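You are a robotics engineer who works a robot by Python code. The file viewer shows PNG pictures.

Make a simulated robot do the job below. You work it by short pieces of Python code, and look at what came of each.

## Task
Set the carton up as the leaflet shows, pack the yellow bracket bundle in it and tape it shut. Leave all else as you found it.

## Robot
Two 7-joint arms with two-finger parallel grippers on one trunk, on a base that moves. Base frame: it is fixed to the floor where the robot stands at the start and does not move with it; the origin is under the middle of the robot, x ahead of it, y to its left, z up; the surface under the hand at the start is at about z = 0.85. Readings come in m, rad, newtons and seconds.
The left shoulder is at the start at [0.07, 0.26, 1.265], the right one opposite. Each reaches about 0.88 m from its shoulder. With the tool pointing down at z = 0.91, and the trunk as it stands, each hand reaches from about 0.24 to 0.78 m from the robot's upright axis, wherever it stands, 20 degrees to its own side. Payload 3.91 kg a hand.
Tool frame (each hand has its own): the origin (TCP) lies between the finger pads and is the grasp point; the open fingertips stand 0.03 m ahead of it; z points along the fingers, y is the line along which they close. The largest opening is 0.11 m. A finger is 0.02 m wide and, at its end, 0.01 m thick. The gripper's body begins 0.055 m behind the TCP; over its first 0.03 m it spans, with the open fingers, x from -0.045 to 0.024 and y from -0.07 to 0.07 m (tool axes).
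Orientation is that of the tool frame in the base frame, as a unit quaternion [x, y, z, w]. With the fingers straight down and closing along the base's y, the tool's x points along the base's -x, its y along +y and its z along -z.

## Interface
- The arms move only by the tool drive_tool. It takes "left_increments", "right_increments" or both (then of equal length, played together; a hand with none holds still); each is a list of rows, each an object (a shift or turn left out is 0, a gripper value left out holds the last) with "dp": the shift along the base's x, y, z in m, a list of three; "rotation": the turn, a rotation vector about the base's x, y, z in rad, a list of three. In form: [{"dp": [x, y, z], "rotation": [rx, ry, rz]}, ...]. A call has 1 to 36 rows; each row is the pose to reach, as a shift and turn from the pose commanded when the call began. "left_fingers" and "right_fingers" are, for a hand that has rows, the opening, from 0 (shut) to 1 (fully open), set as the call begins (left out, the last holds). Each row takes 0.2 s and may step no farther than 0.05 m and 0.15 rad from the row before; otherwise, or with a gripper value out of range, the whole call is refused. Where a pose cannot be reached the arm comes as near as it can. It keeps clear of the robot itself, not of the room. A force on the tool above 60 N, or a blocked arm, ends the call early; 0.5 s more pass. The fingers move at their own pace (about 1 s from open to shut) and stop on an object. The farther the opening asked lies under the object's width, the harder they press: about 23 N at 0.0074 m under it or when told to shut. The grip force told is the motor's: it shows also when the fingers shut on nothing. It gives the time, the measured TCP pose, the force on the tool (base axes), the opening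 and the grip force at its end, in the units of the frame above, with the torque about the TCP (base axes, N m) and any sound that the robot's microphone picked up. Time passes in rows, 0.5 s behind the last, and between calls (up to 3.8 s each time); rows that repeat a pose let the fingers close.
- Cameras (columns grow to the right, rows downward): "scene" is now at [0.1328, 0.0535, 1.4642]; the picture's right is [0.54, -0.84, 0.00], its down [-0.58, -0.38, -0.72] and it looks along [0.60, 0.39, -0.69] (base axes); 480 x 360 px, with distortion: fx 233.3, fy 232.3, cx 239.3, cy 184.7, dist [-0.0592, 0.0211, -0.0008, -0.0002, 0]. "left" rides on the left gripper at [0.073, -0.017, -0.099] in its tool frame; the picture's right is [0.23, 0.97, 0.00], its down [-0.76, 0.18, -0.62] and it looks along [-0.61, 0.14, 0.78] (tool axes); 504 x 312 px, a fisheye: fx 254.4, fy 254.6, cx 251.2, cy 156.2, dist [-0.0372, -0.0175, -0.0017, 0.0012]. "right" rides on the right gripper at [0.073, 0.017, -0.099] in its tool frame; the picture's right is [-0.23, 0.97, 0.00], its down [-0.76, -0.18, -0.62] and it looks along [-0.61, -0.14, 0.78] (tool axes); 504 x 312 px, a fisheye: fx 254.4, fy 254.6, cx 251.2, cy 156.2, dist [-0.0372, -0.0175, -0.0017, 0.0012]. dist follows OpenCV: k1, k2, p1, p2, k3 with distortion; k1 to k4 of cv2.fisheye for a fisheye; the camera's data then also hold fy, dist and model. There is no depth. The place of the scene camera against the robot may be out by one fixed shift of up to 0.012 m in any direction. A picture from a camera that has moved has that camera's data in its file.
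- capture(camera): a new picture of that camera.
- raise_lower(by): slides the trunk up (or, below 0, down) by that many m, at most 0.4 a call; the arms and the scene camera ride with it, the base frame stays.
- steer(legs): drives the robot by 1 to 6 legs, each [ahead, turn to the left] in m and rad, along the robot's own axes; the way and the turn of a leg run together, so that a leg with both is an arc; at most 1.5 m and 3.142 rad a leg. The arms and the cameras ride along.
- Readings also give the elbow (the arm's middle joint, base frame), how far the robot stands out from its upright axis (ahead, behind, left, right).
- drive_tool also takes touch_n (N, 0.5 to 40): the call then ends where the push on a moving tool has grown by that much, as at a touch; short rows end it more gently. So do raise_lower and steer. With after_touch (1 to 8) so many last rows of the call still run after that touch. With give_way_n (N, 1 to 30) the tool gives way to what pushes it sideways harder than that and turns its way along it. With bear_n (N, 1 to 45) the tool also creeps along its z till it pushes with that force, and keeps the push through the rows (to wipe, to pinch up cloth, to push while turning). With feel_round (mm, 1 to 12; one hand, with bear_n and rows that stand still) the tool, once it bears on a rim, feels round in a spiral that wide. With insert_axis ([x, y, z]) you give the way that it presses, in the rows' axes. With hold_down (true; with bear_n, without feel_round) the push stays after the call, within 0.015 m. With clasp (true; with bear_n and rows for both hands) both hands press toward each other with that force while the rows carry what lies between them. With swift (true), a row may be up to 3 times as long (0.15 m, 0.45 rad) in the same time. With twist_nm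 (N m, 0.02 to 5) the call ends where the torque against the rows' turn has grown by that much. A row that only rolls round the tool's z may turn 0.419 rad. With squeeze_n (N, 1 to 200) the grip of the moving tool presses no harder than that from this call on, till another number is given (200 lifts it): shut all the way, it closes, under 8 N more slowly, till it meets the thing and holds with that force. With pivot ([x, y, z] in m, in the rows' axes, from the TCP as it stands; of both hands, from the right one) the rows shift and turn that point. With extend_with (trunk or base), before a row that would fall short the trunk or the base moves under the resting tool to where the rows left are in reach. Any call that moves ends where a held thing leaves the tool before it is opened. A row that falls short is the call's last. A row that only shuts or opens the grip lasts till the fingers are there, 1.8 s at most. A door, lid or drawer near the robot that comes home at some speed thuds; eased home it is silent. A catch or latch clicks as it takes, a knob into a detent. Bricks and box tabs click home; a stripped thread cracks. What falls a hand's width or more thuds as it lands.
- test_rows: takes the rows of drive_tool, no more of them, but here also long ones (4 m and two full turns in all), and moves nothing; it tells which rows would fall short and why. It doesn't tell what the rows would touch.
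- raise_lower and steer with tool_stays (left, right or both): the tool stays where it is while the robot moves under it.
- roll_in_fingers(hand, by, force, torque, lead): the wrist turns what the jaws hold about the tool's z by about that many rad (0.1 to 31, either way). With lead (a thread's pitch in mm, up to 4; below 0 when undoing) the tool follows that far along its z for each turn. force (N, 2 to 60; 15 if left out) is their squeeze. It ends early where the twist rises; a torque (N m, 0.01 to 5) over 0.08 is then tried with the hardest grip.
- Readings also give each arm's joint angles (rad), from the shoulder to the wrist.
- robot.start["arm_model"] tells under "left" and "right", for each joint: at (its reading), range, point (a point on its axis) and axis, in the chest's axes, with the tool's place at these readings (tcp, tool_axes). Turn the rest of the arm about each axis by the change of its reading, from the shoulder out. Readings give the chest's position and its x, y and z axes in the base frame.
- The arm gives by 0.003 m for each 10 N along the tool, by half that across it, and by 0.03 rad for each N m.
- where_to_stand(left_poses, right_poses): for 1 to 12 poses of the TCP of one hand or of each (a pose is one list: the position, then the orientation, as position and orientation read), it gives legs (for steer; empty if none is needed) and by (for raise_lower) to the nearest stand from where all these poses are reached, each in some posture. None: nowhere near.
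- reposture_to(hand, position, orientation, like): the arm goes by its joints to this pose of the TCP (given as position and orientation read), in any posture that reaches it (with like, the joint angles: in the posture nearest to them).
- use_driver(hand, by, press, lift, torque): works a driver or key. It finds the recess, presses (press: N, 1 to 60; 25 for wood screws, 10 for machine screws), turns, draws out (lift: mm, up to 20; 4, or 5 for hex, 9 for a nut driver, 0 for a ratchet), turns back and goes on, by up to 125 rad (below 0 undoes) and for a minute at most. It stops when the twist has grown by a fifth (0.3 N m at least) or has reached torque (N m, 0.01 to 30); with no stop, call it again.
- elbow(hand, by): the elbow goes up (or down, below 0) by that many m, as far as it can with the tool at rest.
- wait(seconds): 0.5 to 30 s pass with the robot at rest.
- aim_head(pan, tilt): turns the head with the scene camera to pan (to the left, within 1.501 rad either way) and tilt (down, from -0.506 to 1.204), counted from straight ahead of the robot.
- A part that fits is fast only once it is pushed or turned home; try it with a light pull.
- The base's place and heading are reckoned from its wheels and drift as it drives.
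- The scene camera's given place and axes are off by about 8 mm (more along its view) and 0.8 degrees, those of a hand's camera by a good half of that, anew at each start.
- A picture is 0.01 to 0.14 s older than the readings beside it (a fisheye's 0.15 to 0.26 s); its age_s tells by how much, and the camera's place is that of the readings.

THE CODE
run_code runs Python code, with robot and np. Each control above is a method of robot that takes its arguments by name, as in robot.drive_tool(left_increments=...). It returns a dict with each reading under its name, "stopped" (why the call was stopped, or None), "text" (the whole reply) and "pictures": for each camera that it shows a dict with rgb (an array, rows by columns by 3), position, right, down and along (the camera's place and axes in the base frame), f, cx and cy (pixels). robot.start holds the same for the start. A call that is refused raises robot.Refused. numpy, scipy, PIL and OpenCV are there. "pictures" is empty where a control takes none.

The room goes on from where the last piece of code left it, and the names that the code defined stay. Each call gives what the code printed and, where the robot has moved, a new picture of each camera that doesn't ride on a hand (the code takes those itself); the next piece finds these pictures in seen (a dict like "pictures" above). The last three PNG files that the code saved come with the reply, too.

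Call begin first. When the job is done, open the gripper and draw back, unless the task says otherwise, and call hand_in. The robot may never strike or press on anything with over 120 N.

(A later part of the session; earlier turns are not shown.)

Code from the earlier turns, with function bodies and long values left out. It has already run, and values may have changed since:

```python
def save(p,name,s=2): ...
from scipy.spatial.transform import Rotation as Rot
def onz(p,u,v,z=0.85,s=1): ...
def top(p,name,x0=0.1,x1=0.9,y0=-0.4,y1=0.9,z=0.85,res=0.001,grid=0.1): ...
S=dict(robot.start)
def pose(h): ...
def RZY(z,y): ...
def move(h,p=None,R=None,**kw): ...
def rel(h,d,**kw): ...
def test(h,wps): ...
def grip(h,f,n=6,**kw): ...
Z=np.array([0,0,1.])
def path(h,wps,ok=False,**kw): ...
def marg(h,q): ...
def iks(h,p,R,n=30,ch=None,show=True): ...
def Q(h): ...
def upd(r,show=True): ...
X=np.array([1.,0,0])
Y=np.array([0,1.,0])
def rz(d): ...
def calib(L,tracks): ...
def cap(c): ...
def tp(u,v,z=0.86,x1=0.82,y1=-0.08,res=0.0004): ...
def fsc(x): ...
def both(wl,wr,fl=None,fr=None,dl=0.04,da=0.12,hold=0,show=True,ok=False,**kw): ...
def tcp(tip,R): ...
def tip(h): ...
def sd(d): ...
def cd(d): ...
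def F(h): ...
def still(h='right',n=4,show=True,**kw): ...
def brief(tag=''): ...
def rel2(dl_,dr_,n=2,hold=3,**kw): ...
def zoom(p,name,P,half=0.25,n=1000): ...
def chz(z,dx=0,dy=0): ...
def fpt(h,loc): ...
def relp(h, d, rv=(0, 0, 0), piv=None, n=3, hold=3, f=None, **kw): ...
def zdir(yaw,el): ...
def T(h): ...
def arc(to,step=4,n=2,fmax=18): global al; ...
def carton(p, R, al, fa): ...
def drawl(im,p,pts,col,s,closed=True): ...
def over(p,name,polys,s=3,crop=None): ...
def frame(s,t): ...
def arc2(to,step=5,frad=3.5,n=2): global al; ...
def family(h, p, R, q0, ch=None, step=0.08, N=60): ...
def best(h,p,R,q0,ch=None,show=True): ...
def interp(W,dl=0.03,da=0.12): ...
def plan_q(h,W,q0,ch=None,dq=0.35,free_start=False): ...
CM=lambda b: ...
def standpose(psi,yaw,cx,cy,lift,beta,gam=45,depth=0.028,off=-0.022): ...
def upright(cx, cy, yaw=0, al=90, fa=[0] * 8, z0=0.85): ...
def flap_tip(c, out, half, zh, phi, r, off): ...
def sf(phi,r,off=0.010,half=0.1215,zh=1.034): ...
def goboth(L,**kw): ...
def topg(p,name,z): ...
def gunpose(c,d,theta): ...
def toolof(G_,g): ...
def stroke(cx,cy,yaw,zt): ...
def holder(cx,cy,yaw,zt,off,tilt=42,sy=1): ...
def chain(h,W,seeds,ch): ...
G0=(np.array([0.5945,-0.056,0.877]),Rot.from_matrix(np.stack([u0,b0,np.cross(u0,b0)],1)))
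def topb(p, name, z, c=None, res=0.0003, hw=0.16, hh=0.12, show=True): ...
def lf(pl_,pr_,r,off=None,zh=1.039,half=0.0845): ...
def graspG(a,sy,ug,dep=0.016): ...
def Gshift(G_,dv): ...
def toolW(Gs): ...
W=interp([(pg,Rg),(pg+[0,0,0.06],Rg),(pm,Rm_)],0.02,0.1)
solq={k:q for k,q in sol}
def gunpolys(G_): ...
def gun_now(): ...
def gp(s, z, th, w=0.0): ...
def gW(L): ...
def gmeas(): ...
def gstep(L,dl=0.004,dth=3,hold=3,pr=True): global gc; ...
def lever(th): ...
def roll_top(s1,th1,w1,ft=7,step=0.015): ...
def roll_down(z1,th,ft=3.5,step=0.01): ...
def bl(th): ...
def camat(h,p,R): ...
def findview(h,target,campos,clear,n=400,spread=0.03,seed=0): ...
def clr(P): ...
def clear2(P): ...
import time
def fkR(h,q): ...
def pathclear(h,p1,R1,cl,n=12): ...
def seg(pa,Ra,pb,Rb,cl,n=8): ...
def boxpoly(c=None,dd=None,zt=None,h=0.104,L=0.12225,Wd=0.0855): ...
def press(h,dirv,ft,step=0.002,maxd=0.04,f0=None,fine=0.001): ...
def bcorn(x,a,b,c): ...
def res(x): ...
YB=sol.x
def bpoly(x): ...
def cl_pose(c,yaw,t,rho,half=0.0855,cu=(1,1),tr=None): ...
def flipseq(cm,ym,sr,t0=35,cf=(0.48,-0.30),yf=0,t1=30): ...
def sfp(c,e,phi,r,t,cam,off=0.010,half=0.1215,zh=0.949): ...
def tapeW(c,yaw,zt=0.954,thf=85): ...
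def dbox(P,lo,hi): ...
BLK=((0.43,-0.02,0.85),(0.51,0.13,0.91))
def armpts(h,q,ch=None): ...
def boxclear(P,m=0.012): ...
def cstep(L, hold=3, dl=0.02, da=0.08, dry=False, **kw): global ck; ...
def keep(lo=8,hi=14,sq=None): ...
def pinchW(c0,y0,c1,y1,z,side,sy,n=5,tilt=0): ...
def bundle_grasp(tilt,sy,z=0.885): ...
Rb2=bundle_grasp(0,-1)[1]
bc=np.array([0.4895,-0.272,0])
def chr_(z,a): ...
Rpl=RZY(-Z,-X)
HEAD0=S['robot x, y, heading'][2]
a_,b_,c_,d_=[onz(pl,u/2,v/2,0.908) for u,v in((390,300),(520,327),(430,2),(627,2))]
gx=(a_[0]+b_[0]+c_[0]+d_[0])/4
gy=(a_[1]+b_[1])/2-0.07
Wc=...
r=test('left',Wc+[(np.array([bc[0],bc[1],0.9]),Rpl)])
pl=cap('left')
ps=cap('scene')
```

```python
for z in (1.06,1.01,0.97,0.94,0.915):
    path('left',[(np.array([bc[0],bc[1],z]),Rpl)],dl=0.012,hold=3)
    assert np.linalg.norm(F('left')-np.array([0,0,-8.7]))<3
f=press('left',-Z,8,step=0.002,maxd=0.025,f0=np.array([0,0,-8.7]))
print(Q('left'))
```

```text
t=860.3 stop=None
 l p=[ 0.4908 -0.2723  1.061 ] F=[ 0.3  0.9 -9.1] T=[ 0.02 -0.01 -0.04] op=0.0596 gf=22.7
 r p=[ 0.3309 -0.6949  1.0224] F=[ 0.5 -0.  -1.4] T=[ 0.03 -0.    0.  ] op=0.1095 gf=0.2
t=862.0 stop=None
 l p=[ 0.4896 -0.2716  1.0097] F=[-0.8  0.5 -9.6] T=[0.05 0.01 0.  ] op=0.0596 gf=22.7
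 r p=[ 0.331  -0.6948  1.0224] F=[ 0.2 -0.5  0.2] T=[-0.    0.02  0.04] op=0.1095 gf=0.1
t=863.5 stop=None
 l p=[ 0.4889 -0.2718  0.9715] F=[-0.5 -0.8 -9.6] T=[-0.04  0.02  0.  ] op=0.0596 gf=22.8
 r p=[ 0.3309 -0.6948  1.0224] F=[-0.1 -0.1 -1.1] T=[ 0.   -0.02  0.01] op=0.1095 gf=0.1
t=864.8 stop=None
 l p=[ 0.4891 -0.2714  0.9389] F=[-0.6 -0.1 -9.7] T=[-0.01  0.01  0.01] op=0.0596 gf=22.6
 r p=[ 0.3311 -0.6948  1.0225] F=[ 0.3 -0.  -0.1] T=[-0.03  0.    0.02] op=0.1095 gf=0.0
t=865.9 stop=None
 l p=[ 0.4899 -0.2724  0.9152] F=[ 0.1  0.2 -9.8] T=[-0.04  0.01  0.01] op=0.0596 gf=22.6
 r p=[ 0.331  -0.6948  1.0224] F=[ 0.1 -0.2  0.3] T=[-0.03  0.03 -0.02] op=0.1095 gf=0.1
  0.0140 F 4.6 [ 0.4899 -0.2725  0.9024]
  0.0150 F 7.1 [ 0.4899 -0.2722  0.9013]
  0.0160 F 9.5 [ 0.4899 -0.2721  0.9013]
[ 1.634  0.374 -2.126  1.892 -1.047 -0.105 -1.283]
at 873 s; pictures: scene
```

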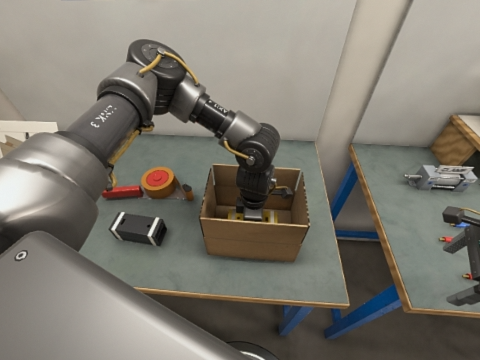

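```python
grip('left',0.75)
path('left',[(np.array([bc[0],bc[1],1.0]),Rpl)],dl=0.015)
path('left',[(np.array([bc[0],bc[1],1.10]),Rpl),(np.array([bc[0],bc[1]-0.04,1.13]),Rpl)],dl=0.025,f=1.0,hold=4)
pl=cap('left'); over(pl,'a.png',boxpoly(zt=1.039,h=0.085)+boxpoly(),s=2)
path('left',[(np.array([0.52,-0.16,1.13]),Rpl)]); print(Q('left'))
```

```text
t=874.7 stop=None
 l p=[ 0.4895 -0.272   0.9012] F=[ 1.1  1.3 -0.2] T=[-0.   -0.01  0.02] op=0.0829 gf=0.0
 r p=[ 0.3304 -0.6942  1.0213] F=[ 0.7  0.  -0.7] T=[ 0.02 -0.01  0.02] op=0.1095 gf=0.1
t=877.3 stop=None
 l p=[ 0.4905 -0.2725  0.9963] F=[0.2 0.  0.1] T=[-0.01 -0.01  0.01] op=0.0829 gf=0.0
 r p=[ 0.3305 -0.6942  1.0213] F=[-0.2 -0.1  0. ] T=[-0.01 -0.01 -0.02] op=0.1095 gf=0.1
t=879.7 stop=None
 l p=[ 0.4892 -0.3123  1.1307] F=[-1.1 -0.2 -0.3] T=[-0.02 -0.01 -0.01] op=0.1099 gf=0.0
 r p=[ 0.3304 -0.6942  1.0213] F=[0.5 0.6 0.5] T=[0.01 0.01 0.02] op=0.1095 gf=0.1
t=881.1 stop=None
 l p=[ 0.5206 -0.1616  1.1304] F=[-0.2  0.8  0. ] T=[0.   0.01 0.02] op=0.1099 gf=0.1
 r p=[ 0.3306 -0.6945  1.0211] F=[-0.3 -0.6 -0.4] T=[-0.01 -0.05  0.01] op=0.1095 gf=0.0
[ 2.213  0.714 -2.1    2.142 -1.246  0.353 -1.407]
at 881 s; pictures: scene, a.png
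```

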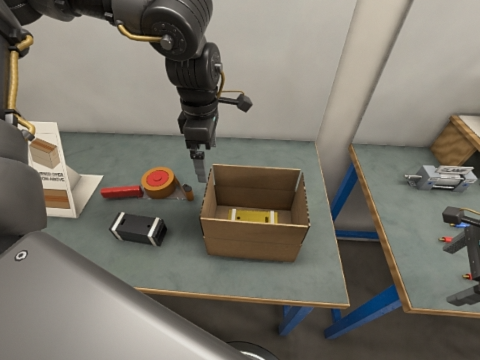

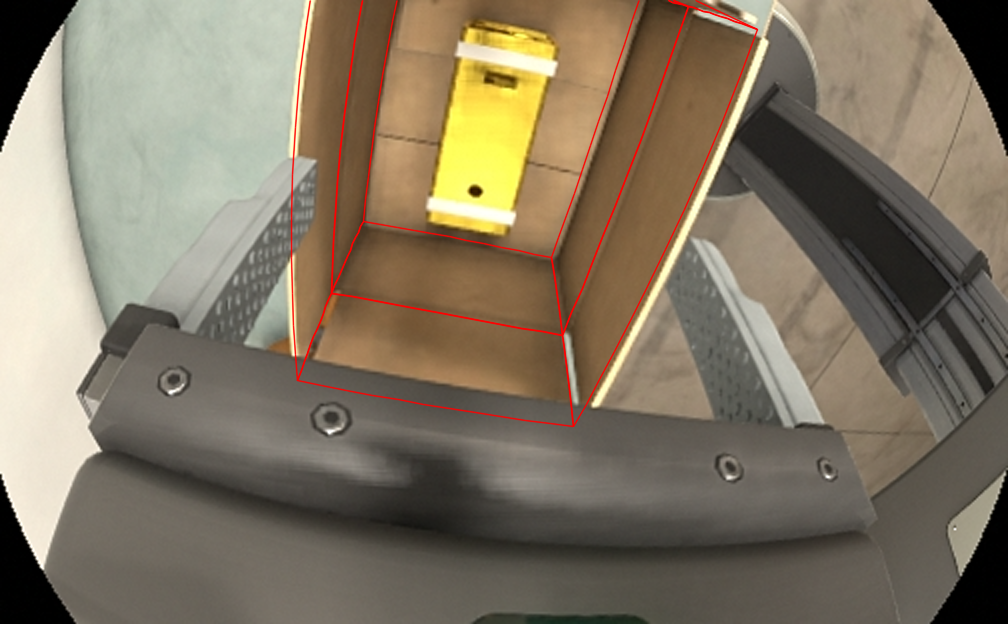

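```python
upd(robot.raise_lower(by=0.135),False)
upd(robot.steer(legs=[[0,HEAD0-S['robot x, y, heading'][2]]])); print(S['robot x, y, heading'],S['chest position'])
upd(robot.aim_head(pan=0.0,tilt=0.95),False)
ps=cap('scene'); over(ps,'a.png',boxpoly(zt=1.039,h=0.085)+boxpoly()+gunpolys(G0),s=5,crop=(95,140,325,275))
dY=Y.copy()
for cz in (1.42,1.36):
  for h,e in(('left',Y),('right',-Y)):
    for cam in(1,-1):
        Wk=[sfp(bc,e,ph_,0.066,28,cam) for ph_ in(-15,20,55,90,112)]
        m,qs=chain(h,Wk,[Q(h)]+[o_[0] for o_ in iks(h,*Wk[0],n=6,ch=chz(cz),show=False)],chz(cz))
        print(cz,h,cam,'m %.2f'%m, '' if qs is None else (np.round(qs[0],2),np.round(qs[-1],2)))
print(Q('left'),Q('right'))
```

```text
t=885.5 stop=None
 l p=[0.4403 0.0332 1.2651] F=[ 0.3 -0.  -0.1] T=[-0.02 -0.    0.  ] op=0.1099 gf=0.1
 r p=[ 0.47   -0.5302  1.1568] F=[ 0.1  0.6 -0.4] T=[-0.02 -0.01  0.02] op=0.1095 gf=0.0
[0.1054, -0.2457, 0.43] [-0.0039 -0.2614  1.417 ]
1.42 left 1 m 0.46 (array([ 1.25,  0.65, -1.59,  1.74, -0.98, -0.03,  0.99]), array([ 1.05,  0.4 , -1.5 ,  1.5 , -0.97, -0.18,  0.89]))
1.42 left -1 m 0.54 (array([ 1.32,  0.65, -1.7 ,  1.75, -0.9 , -0.  , -2.12]), array([ 1.16,  0.4 , -1.7 ,  1.52, -0.83, -0.11, -2.16]))
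1.42 right 1 m 0.46 (array([ 1.22,  0.73, -1.55,  1.77, -0.99, -0.02,  0.96]), array([ 1.04,  0.48, -1.48,  1.55, -0.96, -0.18,  0.88]))
1.42 right -1 m 0.53 (array([ 1.3 ,  0.73, -1.68,  1.78, -0.91,  0.  , -2.15]), array([ 1.14,  0.48, -1.68,  1.57, -0.83, -0.11, -2.18]))
1.36 left 1 m 0.44 (array([ 1.4 ,  0.67, -1.62,  1.84, -1.01,  0.04,  1.12]), array([ 1.2 ,  0.43, -1.56,  1.65, -0.99, -0.13,  1.07]))
1.36 left -1 m 0.49 (array([ 1.44,  0.67, -1.69,  1.85, -0.96,  0.05, -2.01]), array([ 1.27,  0.43, -1.69,  1.66, -0.9 , -0.09, -2.03]))
1.36 right 1 m 0.43 (array([ 1.39,  0.75, -1.61,  1.87, -1.02,  0.05,  1.09]), array([ 1.19,  0.51, -1.55,  1.69, -0.99, -0.13,  1.06]))
1.36 right -1 m 0.48 (array([ 1.43,  0.75, -1.67,  1.88, -0.97,  0.06, -2.04]), array([ 1.26,  0.51, -1.67,  1.71, -0.9 , -0.1 , -2.05]))
[ 2.217  0.712 -2.1    2.14  -1.248  0.358 -1.407] [ 1.92   0.663 -2.101  2.035 -1.168  0.113 -1.806]
at 887 s; pictures: scene, a.png
```

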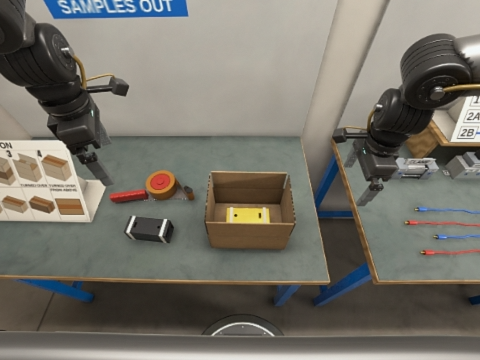

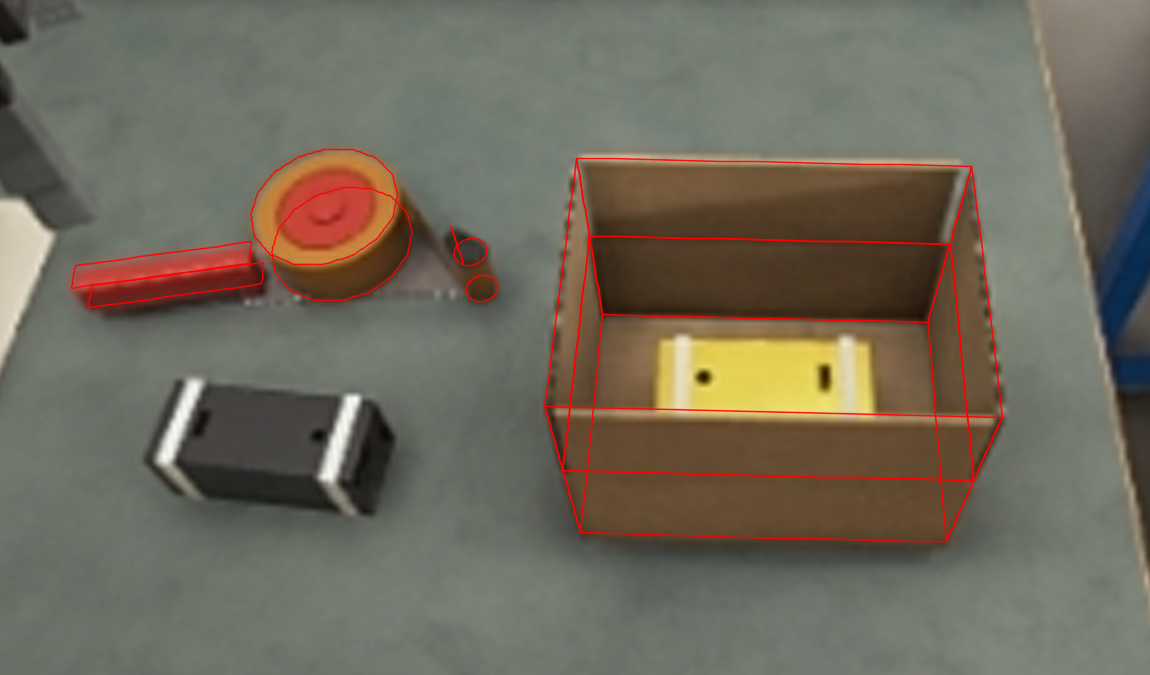

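```python
def sf2(phi,r=0.066,off=0.010): return sfp(bc,Y,phi,r,28,-1,off),sfp(bc,-Y,phi,r,28,-1,off)
A=sf2(0,off=0.03); up=[(p+Z*0.09,R) for p,R in A]
both([up[0],A[0]],[up[1],A[1]],dry=True)
both([up[0],A[0]],[up[1],A[1]],fl=0.3,fr=0.3,dl=0.03,hold=2); print(Q('left'),Q('right'))
def rep(t): print(t,'L',np.round(F('left'),1),'R',np.round(F('right'),1))
for L in ([0],[8,16],[24,32,40],[48,56,64],[72,80,88]):
    goboth([sf2(a) for a in L],dl=0.006,hold=2,show=False); rep(L[-1])
    assert max(np.linalg.norm(F('left')),np.linalg.norm(F('right')))<10
```

```text
every row is in reach
t=889.9 stop=None
 l p=[ 0.4894 -0.1073  1.042 ] F=[-0.5  0.3  0.2] T=[-0.02  0.03  0.01] op=0.0327 gf=0.1
 r p=[ 0.4896 -0.4393  1.0416] F=[ 0.1 -0.1  0.4] T=[-0.    0.02  0.02] op=0.0334 gf=0.1
[ 1.522  0.602 -2.07   1.778 -0.62   0.066 -2.023] [ 1.475  0.702 -1.991  1.796 -0.682  0.063 -2.086]
0 L [ 0.2  0.1 -0.4] R [-0.7  0.4  0.2]
16 L [-0.1  3.   0.4] R [ 0.6 -3.5  0.6]
40 L [-0.4  4.  -0.3] R [ 1.  -4.6  0.4]
64 L [-0.5  1.4  1.5] R [-0.6 -2.6  1.4]
88 L [-0.   0.7  2.6] R [ 0.3 -1.1  3.3]
at 898 s; pictures: scene
```

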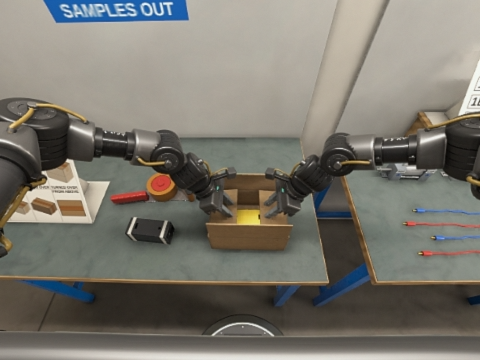

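```python
for a in (94,100,104,108,111,114,117,120):
    goboth([sf2(a)],dl=0.004,hold=2,show=False); rep(a)
    if max(np.linalg.norm(F('left')),np.linalg.norm(F('right')))>7: break
upd(robot.wait(seconds=2),False); rep('wait')
goboth([sf2(100),sf2(85)],dl=0.008,hold=2,show=False); rep(85)
A=sf2(85); goboth([[(p+Z*0.04,R) for p,R in A],[(p+Z*0.13+0.03*e,R) for (p,R),e in zip(A,(Y,-Y))]],dl=0.025,hold=3)
pl=cap('left'); save(pl,'a.png')
```

```text
94 L [1.1 1.4 3.1] R [-0.8 -0.8  3. ]
100 L [0.4 0.9 2.6] R [ 0.3 -1.   3.6]
104 L [ 1.5 -0.   2.8] R [-0.3 -1.   3.1]
108 L [0.7 0.4 2.7] R [-1.3  1.8  3. ]
111 L [ 0.1 -1.2  2.7] R [0.3 0.9 4.7]
114 L [-0.4 -2.2  7. ] R [-0.3  2.8  8.7]
wait L [-0.6 -3.1  7.6] R [0.4 3.6 8.8]
85 L [-0.4 -0.5 -0.2] R [-0.9  0.6  0.6]
t=909.3 stop=None
 l p=[ 0.489  -0.1716  1.1199] F=[ 0.9  0.  -0.6] T=[ 0.02  0.01 -0.02] op=0.0329 gf=0.0
 r p=[ 0.4907 -0.3722  1.1216] F=[-0.2 -0.6  0.3] T=[-0.03 -0.04  0.  ] op=0.0335 gf=0.1
at 909 s; pictures: scene, a.png
```

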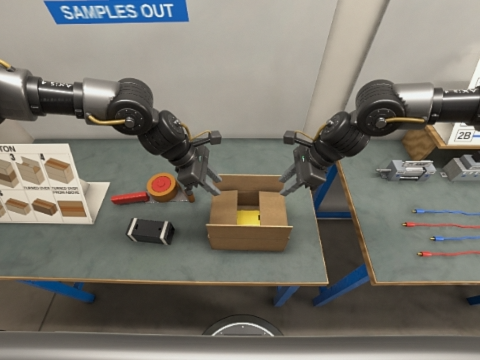

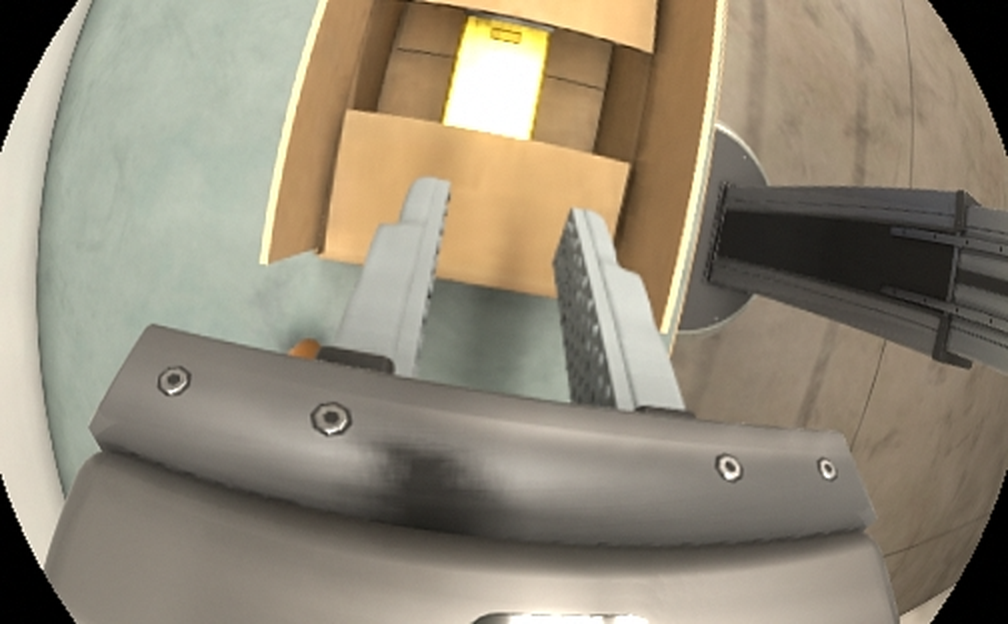

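```python
def lfp(c,out,phi,r,t=45,half=0.0845,zh=0.954,off=None):
    z=-Z*cd(t)-out*sd(t); x=-(out*cd(t)-Z*sd(t)); R=Rot.from_matrix(np.stack([x,np.cross(z,x),z],1))
    o_=(0.002+0.0095*abs(sd(phi-45))) if off is None else off
    return tcp(flap_tip(c,out,half,zh,phi,r,o_),R),R
t0_=time.time()
for yaw,c in((37,(0.50,-0.32)),(33,(0.52,-0.35)),(37,(0.54,-0.35)),(28,(0.51,-0.36)),(40,(0.56,-0.35)),(33,(0.54,-0.33))):
    dd=rz(yaw).apply(X); ww=np.cross(dd,Z); c3=np.array([c[0],c[1],0])
    print(yaw,c,'corner y %.3f'%(c3-0.122*dd+0.0855*ww)[1])
    for cz in (1.34,1.30,1.26):
        ch=chz(cz); Wk=tapeW(c,yaw,thf=85); m,qs=chain('left',Wk,[np.array([0.9,0.5,-1.3,2.0,0.5,-0.5,1.0])],ch)
        s='  %.2f tape %.2f'%(cz,m)
        if qs is not None:
            fam=[q for q,_ in family('left',*Wk[7],qs[7],ch) if marg('left',q)>0.15]; cl=[dbox(armpts('left',q,ch)[0],*BLK).min() for q in fam]
            s+=' clear %.3f (max %.3f)'%(dbox(armpts('left',qs[7],ch)[0],*BLK).min(),max(cl) if cl else -1)
        ml,_=chain('left',[lfp(c3,-ww,a,0.065,off=0.02 if a<0 else None) for a in(-10,30,60,95)],[np.array([0.8,0.6,-1.4,2.0,-0.4,-0.6,-2.2])],ch)
        mr,_=chain('right',[lfp(c3,ww,a,0.065,off=0.02 if a<0 else None) for a in(-10,30,60,95)],[np.array([1.5,0.3,-2.3,0.9,-0.3,1.2,-2.5])],ch)
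        print(s,'lf %.2f %.2f'%(ml,mr))
print(time.time()-t0_)
```

```text
37 (0.5, -0.32) corner y -0.462
  1.34 tape 0.43 clear 0.051 (max 0.051) lf 0.20 0.11
  1.30 tape 0.36 clear 0.040 (max 0.041) lf 0.13 0.13
  1.26 tape 0.30 clear 0.031 (max 0.033) lf 0.07 0.14
33 (0.52, -0.35) corner y -0.488
  1.34 tape 0.21 clear 0.091 (max -1.000) lf 0.33 0.08
  1.30 tape 0.38 clear 0.066 (max 0.066) lf 0.27 0.10
  1.26 tape 0.34 clear 0.047 (max 0.051) lf 0.22 0.10
37 (0.54, -0.35) corner y -0.492
  1.34 tape 0.22 clear 0.088 (max -1.000) lf 0.36 -1.00
  1.30 tape 0.33 clear 0.063 (max 0.064) lf 0.30 -1.00
  1.26 tape 0.30 clear 0.045 (max 0.050) lf 0.25 -1.00
28 (0.51, -0.36) corner y -0.493
  1.34 tape -1.00 lf 0.36 0.24
  1.30 tape 0.36 clear 0.091 (max 0.097) lf 0.30 0.25
  1.26 tape 0.34 clear 0.064 (max 0.067) lf 0.25 0.26
40 (0.56, -0.35) corner y -0.494
  1.34 tape -1.00 lf 0.40 -1.00
  1.30 tape 0.30 clear 0.065 (max 0.065) lf 0.34 -1.00
  1.26 tape 0.27 clear 0.046 (max 0.051) lf 0.29 -1.00
33 (0.54, -0.33) corner y -0.468
  1.34 tape -1.00 lf 0.37 0.05
  1.30 tape 0.34 clear 0.088 (max 0.097) lf 0.31 0.07
  1.26 tape 0.37 clear 0.062 (max 0.065) lf 0.26 0.08
6.596607208251953
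at 909 s; pictures: none, as the robot has not moved
```

```python
c2=np.array([0.51,-0.352,0]); y2=29
def pinch2(t,sl,sr,z=1.022,so=0.06,hl=0.087,hr=0.085):
    dd=rz(90+(y2-90)*t).apply(X); ww=np.cross(dd,Z); c=bc+(c2-bc)*t+Z*z
    return (c-hl*ww+so*dd,RZY(-Z,sl*ww)),(c+hr*ww-so*dd,RZY(-Z,sr*ww))
for i,h in enumerate(('left','right')):
  for s_ in(1,-1):
    Wk=[pinch2(t,s_,s_)[i] for t in np.linspace(0,1,6)]; Wk=[(Wk[0][0]+0.06*Z,Wk[0][1])]+Wk+[(Wk[-1][0]+0.06*Z,Wk[-1][1])]
    m,qs=chain(h,Wk,[Q(h)]+[o_[0] for o_ in iks(h,*Wk[0],n=6,show=False)],None)
    print(h,s_,'cam',np.round(Wk[0][1].as_matrix()[:,0],1),'m %.2f'%m,'' if qs is None else (np.round(qs[0],2),np.round(qs[-2],2)))
print(Q('left'),Q('right'))
top(pl,'a.png',0.38,0.60,-0.42,-0.12,z=1.039,res=0.0003,grid=0.02)
```

```text
left 1 cam [ 0.  1. -0.] m 0.24 (array([ 1.62,  0.07, -1.96,  1.94, -1.19, -0.09,  1.83]), array([ 1.43, -0.05, -1.9 ,  1.24, -1.23, -0.03,  0.22]))
left -1 cam [-0. -1.  0.] m 0.24 (array([ 1.64,  0.06, -1.98,  1.94, -1.16, -0.08, -1.31]), array([ 1.57, -0.11, -2.17,  1.31, -0.98,  0.14, -2.76]))
right 1 cam [ 0.  1. -0.] m 0.26 (array([ 1.62,  0.06, -2.02,  1.26, -1.15,  0.18, -1.9 ]), array([ 1.45,  0.45, -1.9 ,  1.68, -1.2 , -0.15, -0.85]))
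right -1 cam [-0. -1.  0.] m 0.20 (array([ 1.57,  0.08, -1.92,  1.24, -1.24,  0.11,  1.19]), array([ 1.4 ,  0.46, -1.82,  1.66, -1.26, -0.18,  2.27]))
[ 1.646  0.494 -1.984  1.866 -0.714  0.073 -1.803] [ 1.592  0.588 -1.892  1.892 -0.799  0.052 -1.84 ]
at 909 s; pictures: a.png
```

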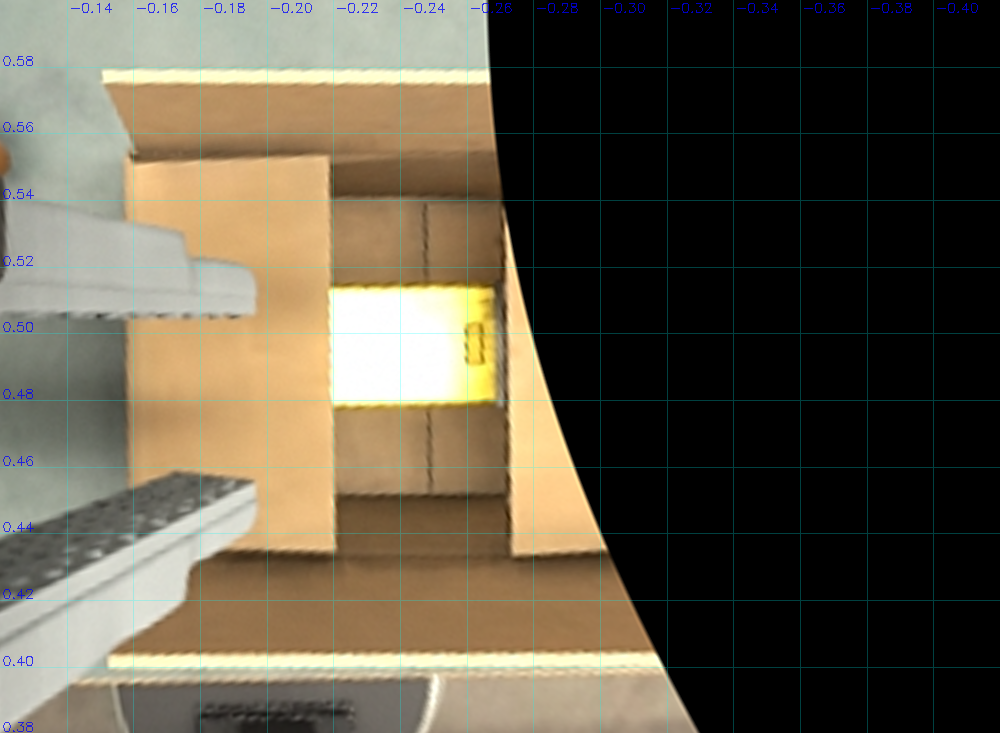

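```python
P0_=pinch2(0,-1,1); hv=[(p+0.07*Z,R) for p,R in P0_]
both([hv[0],P0_[0]],[hv[1],P0_[1]],dry=True)
goboth([hv],fl=0.35,fr=0.35,hold=2)
goboth([P0_],dl=0.015,hold=2)
goboth([P0_],fl=0,fr=0,hold=6)
for ts in ((0.05,0.1),(0.15,0.2,0.25,0.3),(0.4,0.5,0.6),(0.7,0.8,0.9,1.0)):
    goboth([pinch2(t,-1,1,z=1.0225) for t in ts],dl=0.008,da=0.04,hold=2,show=False); rep(ts[-1]); print('   ',T('left'),T('right'),S['left_opening'],S['right_opening'])
    assert max(np.linalg.norm(F('left')),np.linalg.norm(F('right')))<14
```

```text
every row is in reach
t=911.9 stop=None
 l p=[ 0.403  -0.2121  1.0937] F=[-0.3 -0.2  0.5] T=[ 0.    0.01 -0.01] op=0.0391 gf=0.1
 r p=[ 0.5749 -0.332   1.0929] F=[-0.1  0.1 -0.4] T=[0.02 0.   0.  ] op=0.0385 gf=0.0
t=913.6 stop=None
 l p=[ 0.4002 -0.2115  1.0218] F=[0.2 0.1 0.8] T=[ 0.01  0.03 -0.01] op=0.0391 gf=0.0
 r p=[ 0.5734 -0.3307  1.0202] F=[-0.4 -1.2 -0.6] T=[ 0.   -0.02  0.  ] op=0.0385 gf=0.2
t=915.0 stop=None
 l p=[ 0.4018 -0.2126  1.0206] F=[-4.   1.3  1.8] T=[-0.02  0.14 -0.05] op=0.0028 gf=22.8
 r p=[ 0.5754 -0.3341  1.0209] F=[ 0.3 -1.5  0. ] T=[ 0.05 -0.02  0.01] op=0.0029 gf=23.5
0.1 L [-3.7  1.7 -2.4] R [ 3.1 -1.9 -1.8]
    [-0.06  0.28 -0.07] [ 0.26 -0.25  0.01] 0.0028 0.0029
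0.3 L [-2.2  2.7 -4.7] R [ 2.7 -3.4 -5.5]
    [-0.09  0.31 -0.14] [ 0.11 -0.27 -0.06] 0.0028 0.0029
0.6 L [-1.8  2.3 -5.5] R [ 2.6 -2.6 -4.7]
    [ 0.09  0.32 -0.07] [-0.02 -0.26 -0.18] 0.0028 0.0029
1.0 L [ 0.7  4.4 -4.1] R [ 0.1 -4.4 -4.3]
    [ 0.22  0.22 -0.13] [-0.16 -0.22 -0.11] 0.0027 0.0029
at 924 s; pictures: scene
```

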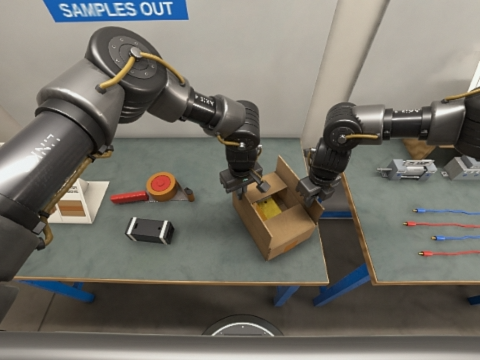

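```python
goboth([pinch2(1,-1,1,z=1.0205)],dl=0.002,hold=2,show=False); rep('down')
P1_=pinch2(1,-1,1,z=1.0205)
goboth([P1_],fl=0.3,fr=0.3,hold=5,show=False); rep('open')
goboth([[(p+0.075*Z,R) for p,R in P1_]],dl=0.02,hold=3)
bc=c2.copy(); d=rz(y2).apply(X); wn=np.cross(d,Z)
pl=cap('left'); pr=cap('right')
over(pl,'a.png',boxpoly(zt=1.039,h=0.085)+boxpoly(),s=2); over(pr,'b.png',boxpoly(zt=1.039,h=0.085)+boxpoly(),s=2)
ps=cap('scene'); over(ps,'c.png',boxpoly(zt=1.039,h=0.085)+boxpoly(),s=7,crop=(210,140,345,275))
```

```text
down L [-0.1  6.1 -5.3] R [ 0.2 -5.7 -4.4]
open L [-0.2  0.2  0.4] R [-0.5 -0.3  0.1]
t=928.5 stop=None
 l p=[ 0.5218 -0.2484  1.0979] F=[0.2 0.4 0.2] T=[-0.   -0.01  0.  ] op=0.0331 gf=0.0
 r p=[ 0.4971 -0.4547  1.0946] F=[ 0.4 -0.4 -0.1] T=[ 0.   -0.02 -0.01] op=0.0327 gf=0.0
at 929 s; pictures: scene, a.png, b.png, c.png
```

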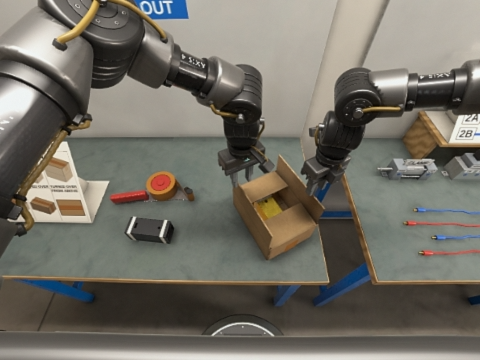

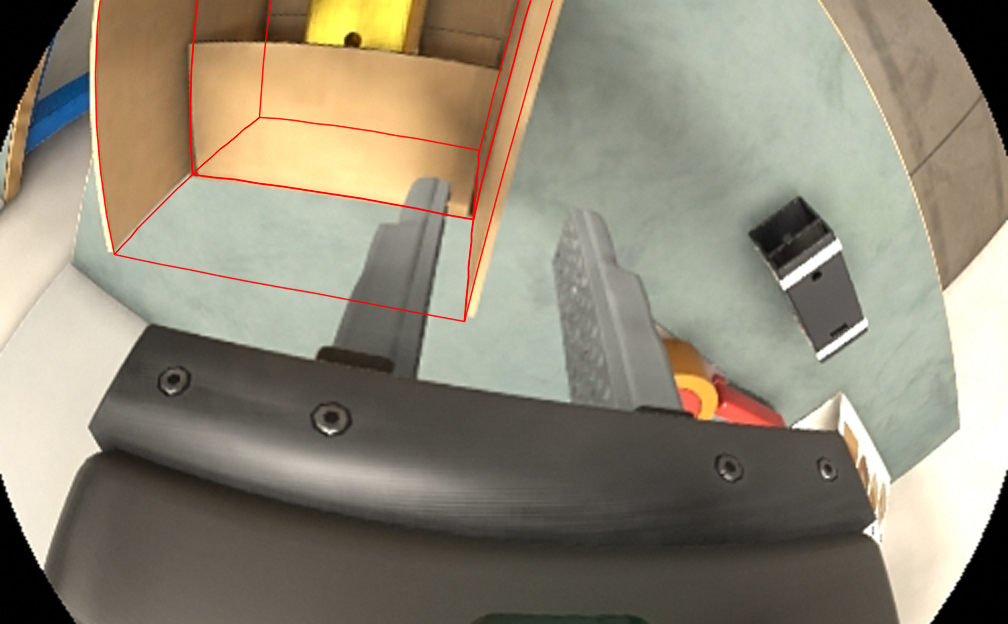

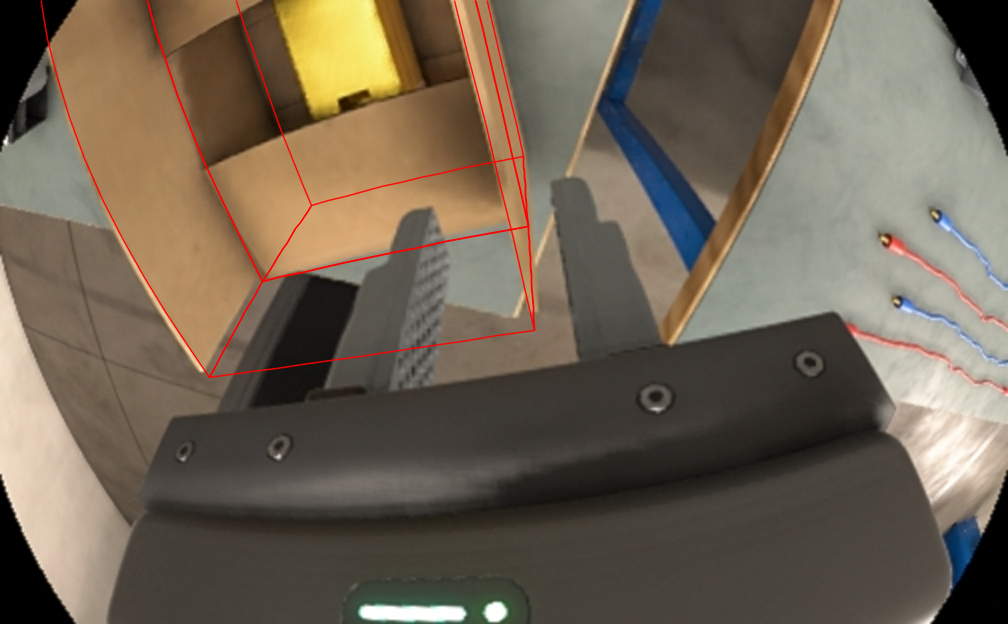

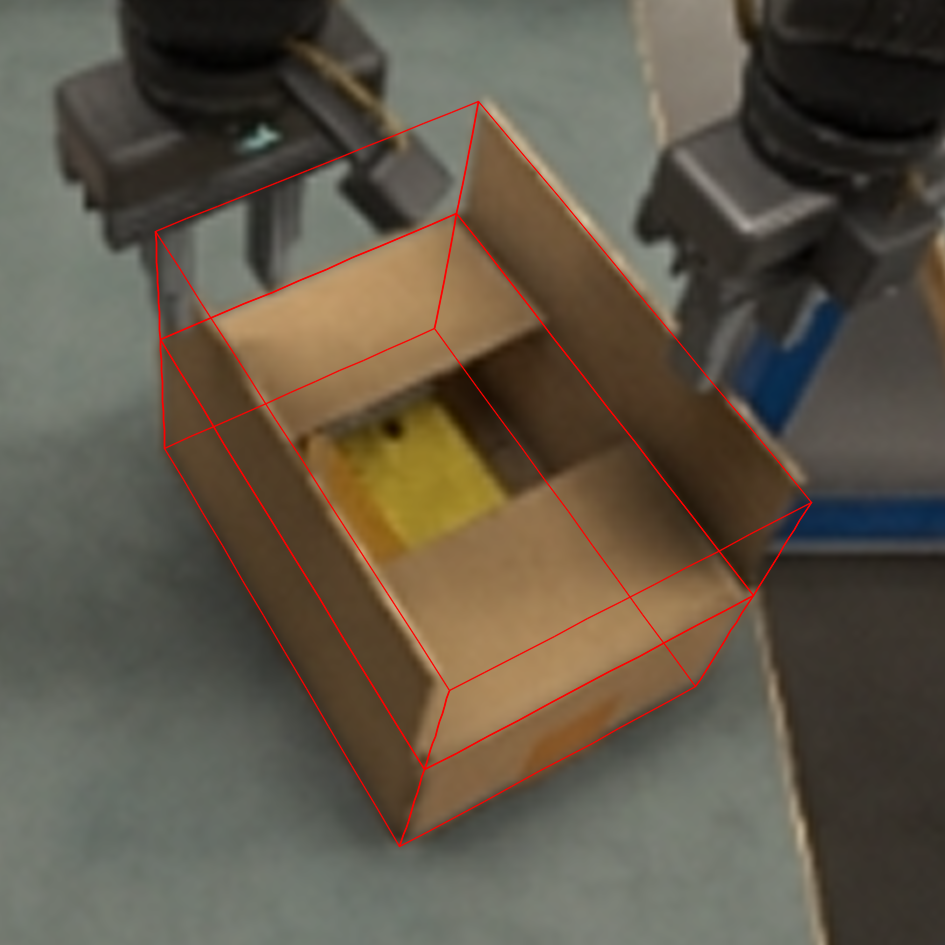

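```python
def lf2(a,b=None,r=0.066,off=None): return lfp(bc,-wn,a,r,off=off),lfp(bc,wn,a if b is None else b,r,off=off)
A=lf2(0,r=0.068,off=0.03)
mid=[(pose(h)[0]+0.04*Z,pose(h)[1]) for h in('left','right')]
up=[(p+0.09*Z,R) for p,R in A]
goboth([mid,up],dry=True)
goboth([mid,up],fl=0.75,fr=0.75,hold=2); print(Q('left'),Q('right'))
upd(robot.raise_lower(by=-0.088)); print(S['chest position'],A[0][0],A[1][0])
goboth([A,lf2(0,r=0.068),lf2(30),lf2(60),lf2(95,r=0.058)],dry=True)
```

```text
every row is in reach
t=932.8 stop=None
 l p=[ 0.4445 -0.2322  1.1306] F=[-0.4 -0.2  0.4] T=[-0.05  0.03 -0.01] op=0.0821 gf=0.1
 r p=[ 0.5784 -0.4697  1.1335] F=[ 0.3 -0.3 -0.4] T=[-0.03 -0.01  0.  ] op=0.0830 gf=0.1
[ 1.477  0.515 -1.897  2.194 -0.513 -0.604 -1.354] [ 1.656  0.489 -2.189  1.145 -0.757  1.051 -2.717]
t=934.6 stop=None
 l p=[ 0.4442 -0.2339  1.0436] F=[-0.4  0.3 -0.2] T=[0.01 0.01 0.  ] op=0.0821 gf=0.0
 r p=[ 0.577  -0.4715  1.0467] F=[-0.2  0.3  0.1] T=[0.01 0.03 0.01] op=0.0830 gf=0.1
[-0.007  -0.2641  1.3404] [ 0.4442 -0.2333  1.0432] [ 0.5758 -0.4707  1.0432]
every row is in reach
at 935 s; pictures: scene
```

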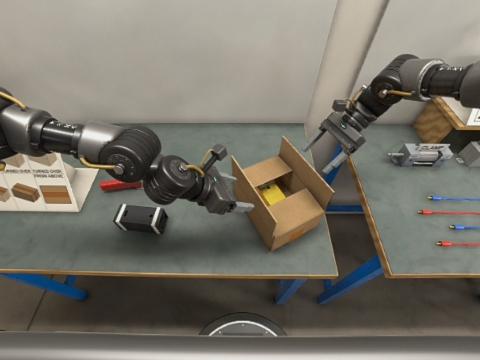

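```python
goboth([A],hold=2,show=False)
def rr_(a): return 0.068-0.010*min(1,max(0,a/90))
for L in ([0],[8,16],[24,32,40],[48,56,64],[70,76],[80,84],[87],[90]):
    goboth([lf2(a,r=rr_(a)) for a in L],dl=0.005,hold=2,show=False); rep(L[-1])
    if max(np.linalg.norm(F('left')),np.linalg.norm(F('right')))>13: break
pl=cap('left'); save(pl,'a.png')
```

```text
0 L [-0.   0.9 -0.2] R [ 0.3 -0.3  0.3]
16 L [-2.2  3.9  1.6] R [ 4.4 -5.1 -0.6]
40 L [-2.5  5.3  1.5] R [ 1.6 -5.8  1.8]
64 L [1.2 4.5 4.9] R [-0.2 -3.3  4.5]
76 L [ 2.7 -0.4  5.7] R [-2.2  1.1  6.2]
84 L [ 0.4 -2.3  5.9] R [0.3 3.7 6.1]
87 L [ 0.2 -3.4  5.4] R [0.1 3.4 5.8]
90 L [-0.1 -3.7  5.2] R [1.  2.4 4.8]
at 947 s; pictures: scene, a.png
```

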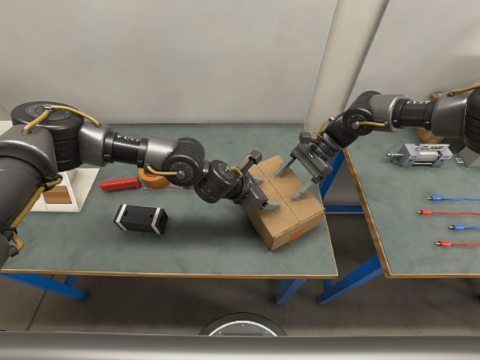

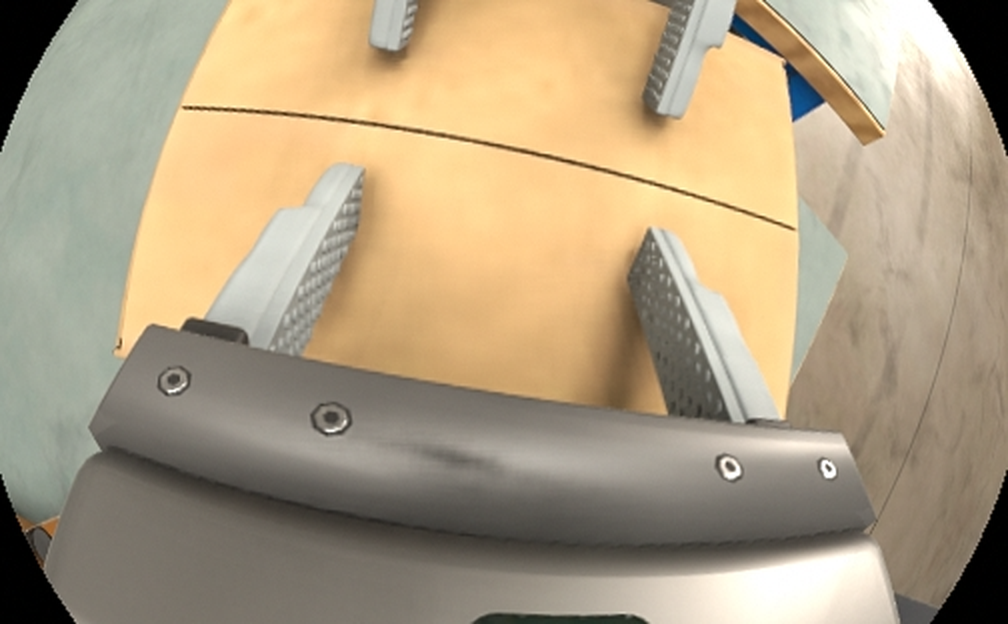

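```python
for a in (92,94,96,98):
    goboth([lf2(a,r=0.058)],dl=0.003,hold=2,show=False); rep(a); print('   tips',tip('left')[2],tip('right')[2])
    if max(F('left')[2],F('right')[2])>9: break
upd(robot.wait(seconds=2),False)
pl=cap('left'); pr=cap('right'); topb(pl,'a.png',0.955); topb(pr,'b.png',0.955)
```

```text
92 L [ 0.2 -0.1  6.6] R [0.1 1.3 6.5]
   tips 0.961928062674216 0.9611561392910227
94 L [ 0.7  1.1 12.6] R [ 1.  -0.8 11.8]
   tips 0.9613631646656092 0.961037453340729
at 951 s; pictures: scene, a.png, b.png
```

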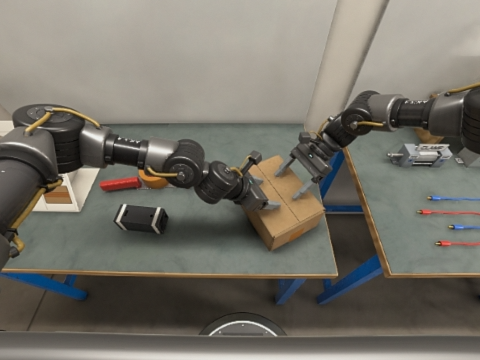

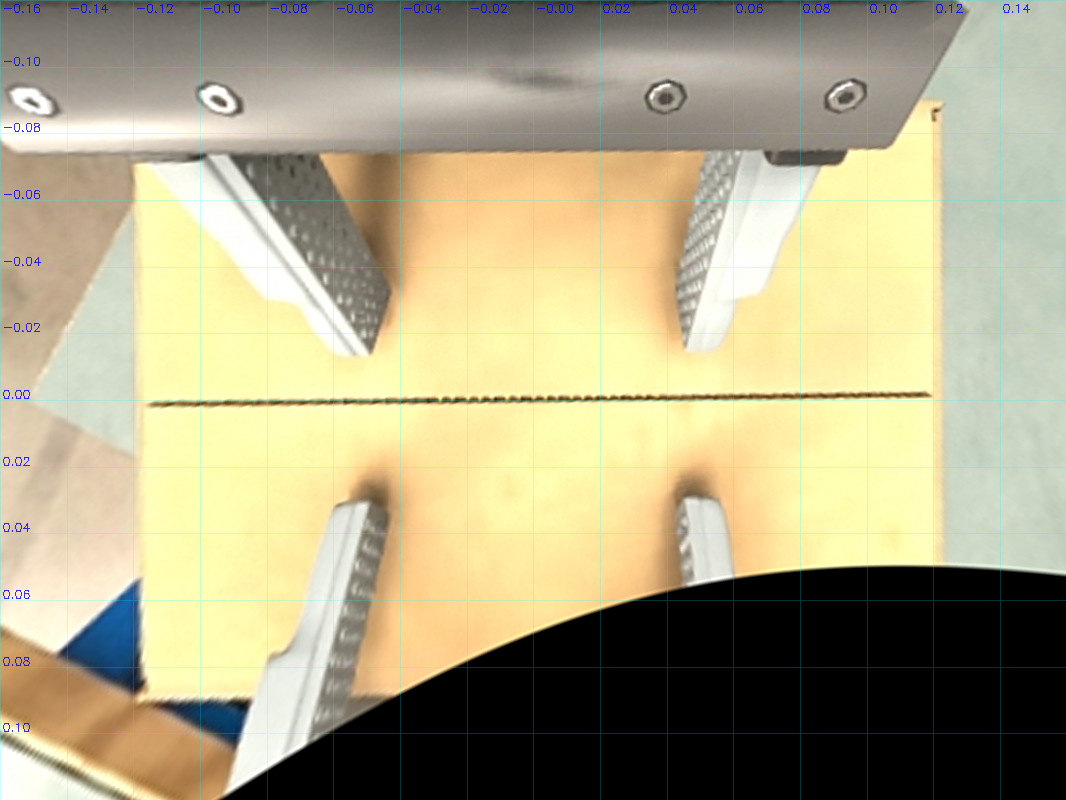

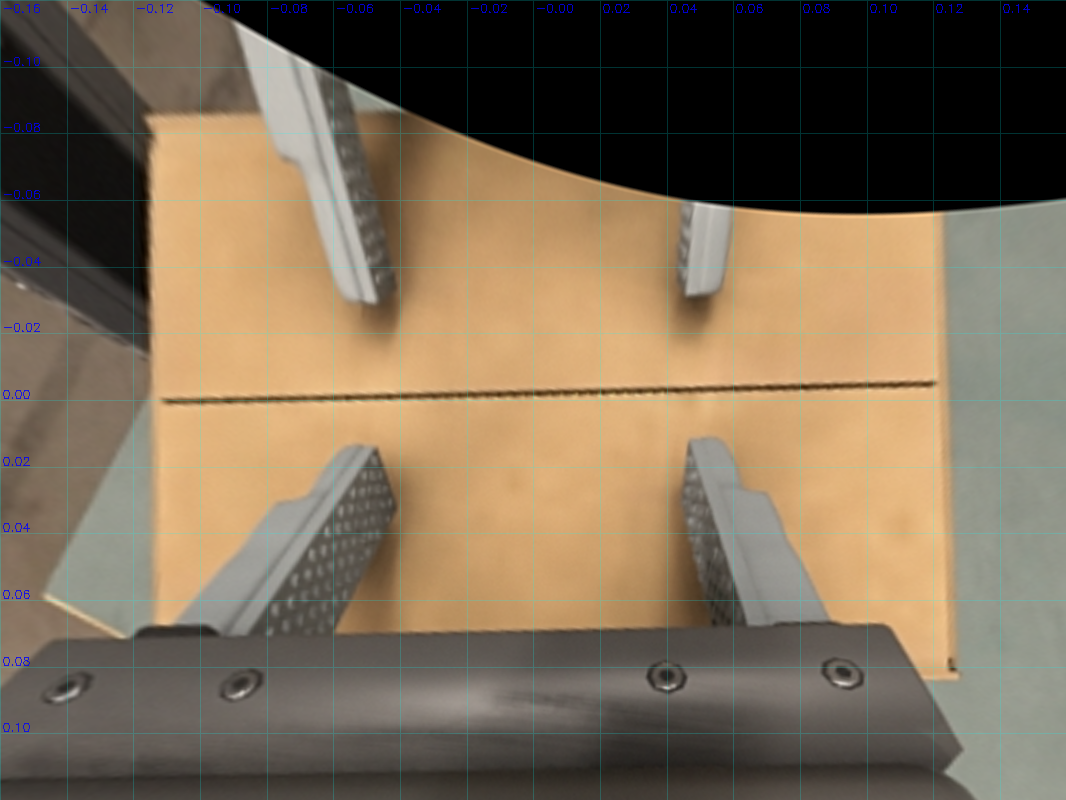

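```python
goboth([lf2(a,r=0.058) for a in (88,80,70,60)],dl=0.008,hold=2,show=False); rep(60)
A=lf2(60,r=0.058)
goboth([[(p+0.05*Z+0.03*e,R) for (p,R),e in zip(A,(-wn,wn))]],dl=0.02)
bc=bc+0.003*d-0.0014*wn; d=rz(30).apply(X); wn=np.cross(d,Z); ZT=0.954; print(bc)
upd(robot.raise_lower(by=1.42-S['chest position'][2])); print(S['chest position'],Q('left'))
ps=cap('scene'); over(ps,'a.png',boxpoly(),s=7,crop=(210,140,345,275))
print(W[10][0],W[10][1].as_matrix(),solq[10])
```

```text
60 L [-0.3 -0.3  0.6] R [-0.1  0.4 -0.1]
t=954.3 stop=None
 l p=[ 0.4658 -0.2751  1.0576] F=[-0.7 -0.  -0.2] T=[ 0.05 -0.   -0.01] op=0.0820 gf=0.0
 r p=[ 0.5518 -0.4291  1.059 ] F=[-0.8  0.8  0.6] T=[ 0.02 -0.01  0.02] op=0.0829 gf=0.1
[ 0.5119 -0.3493  0.    ]
t=955.9 stop=None
 l p=[ 0.4662 -0.2743  1.1355] F=[-0.7  0.1 -0.5] T=[-0.01  0.    0.  ] op=0.0820 gf=0.0
 r p=[ 0.5528 -0.4284  1.1383] F=[ 0.5 -0.6  0.4] T=[ 0.03  0.02 -0.03] op=0.0829 gf=0.1
[-0.0044 -0.2633  1.4136] [ 1.531  0.394 -1.874  2.093 -0.552 -0.548 -1.26 ]
[0.5922 0.0629 1.0555] [[ 0.012  -0.8367  0.5476]
 [-0.9209  0.2041  0.332 ]
 [-0.3895 -0.5083 -0.7681]] [ 0.4588  0.4657 -0.6489  1.7919  0.4357 -1.5912  1.6207]
at 956 s; pictures: scene, a.png
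```

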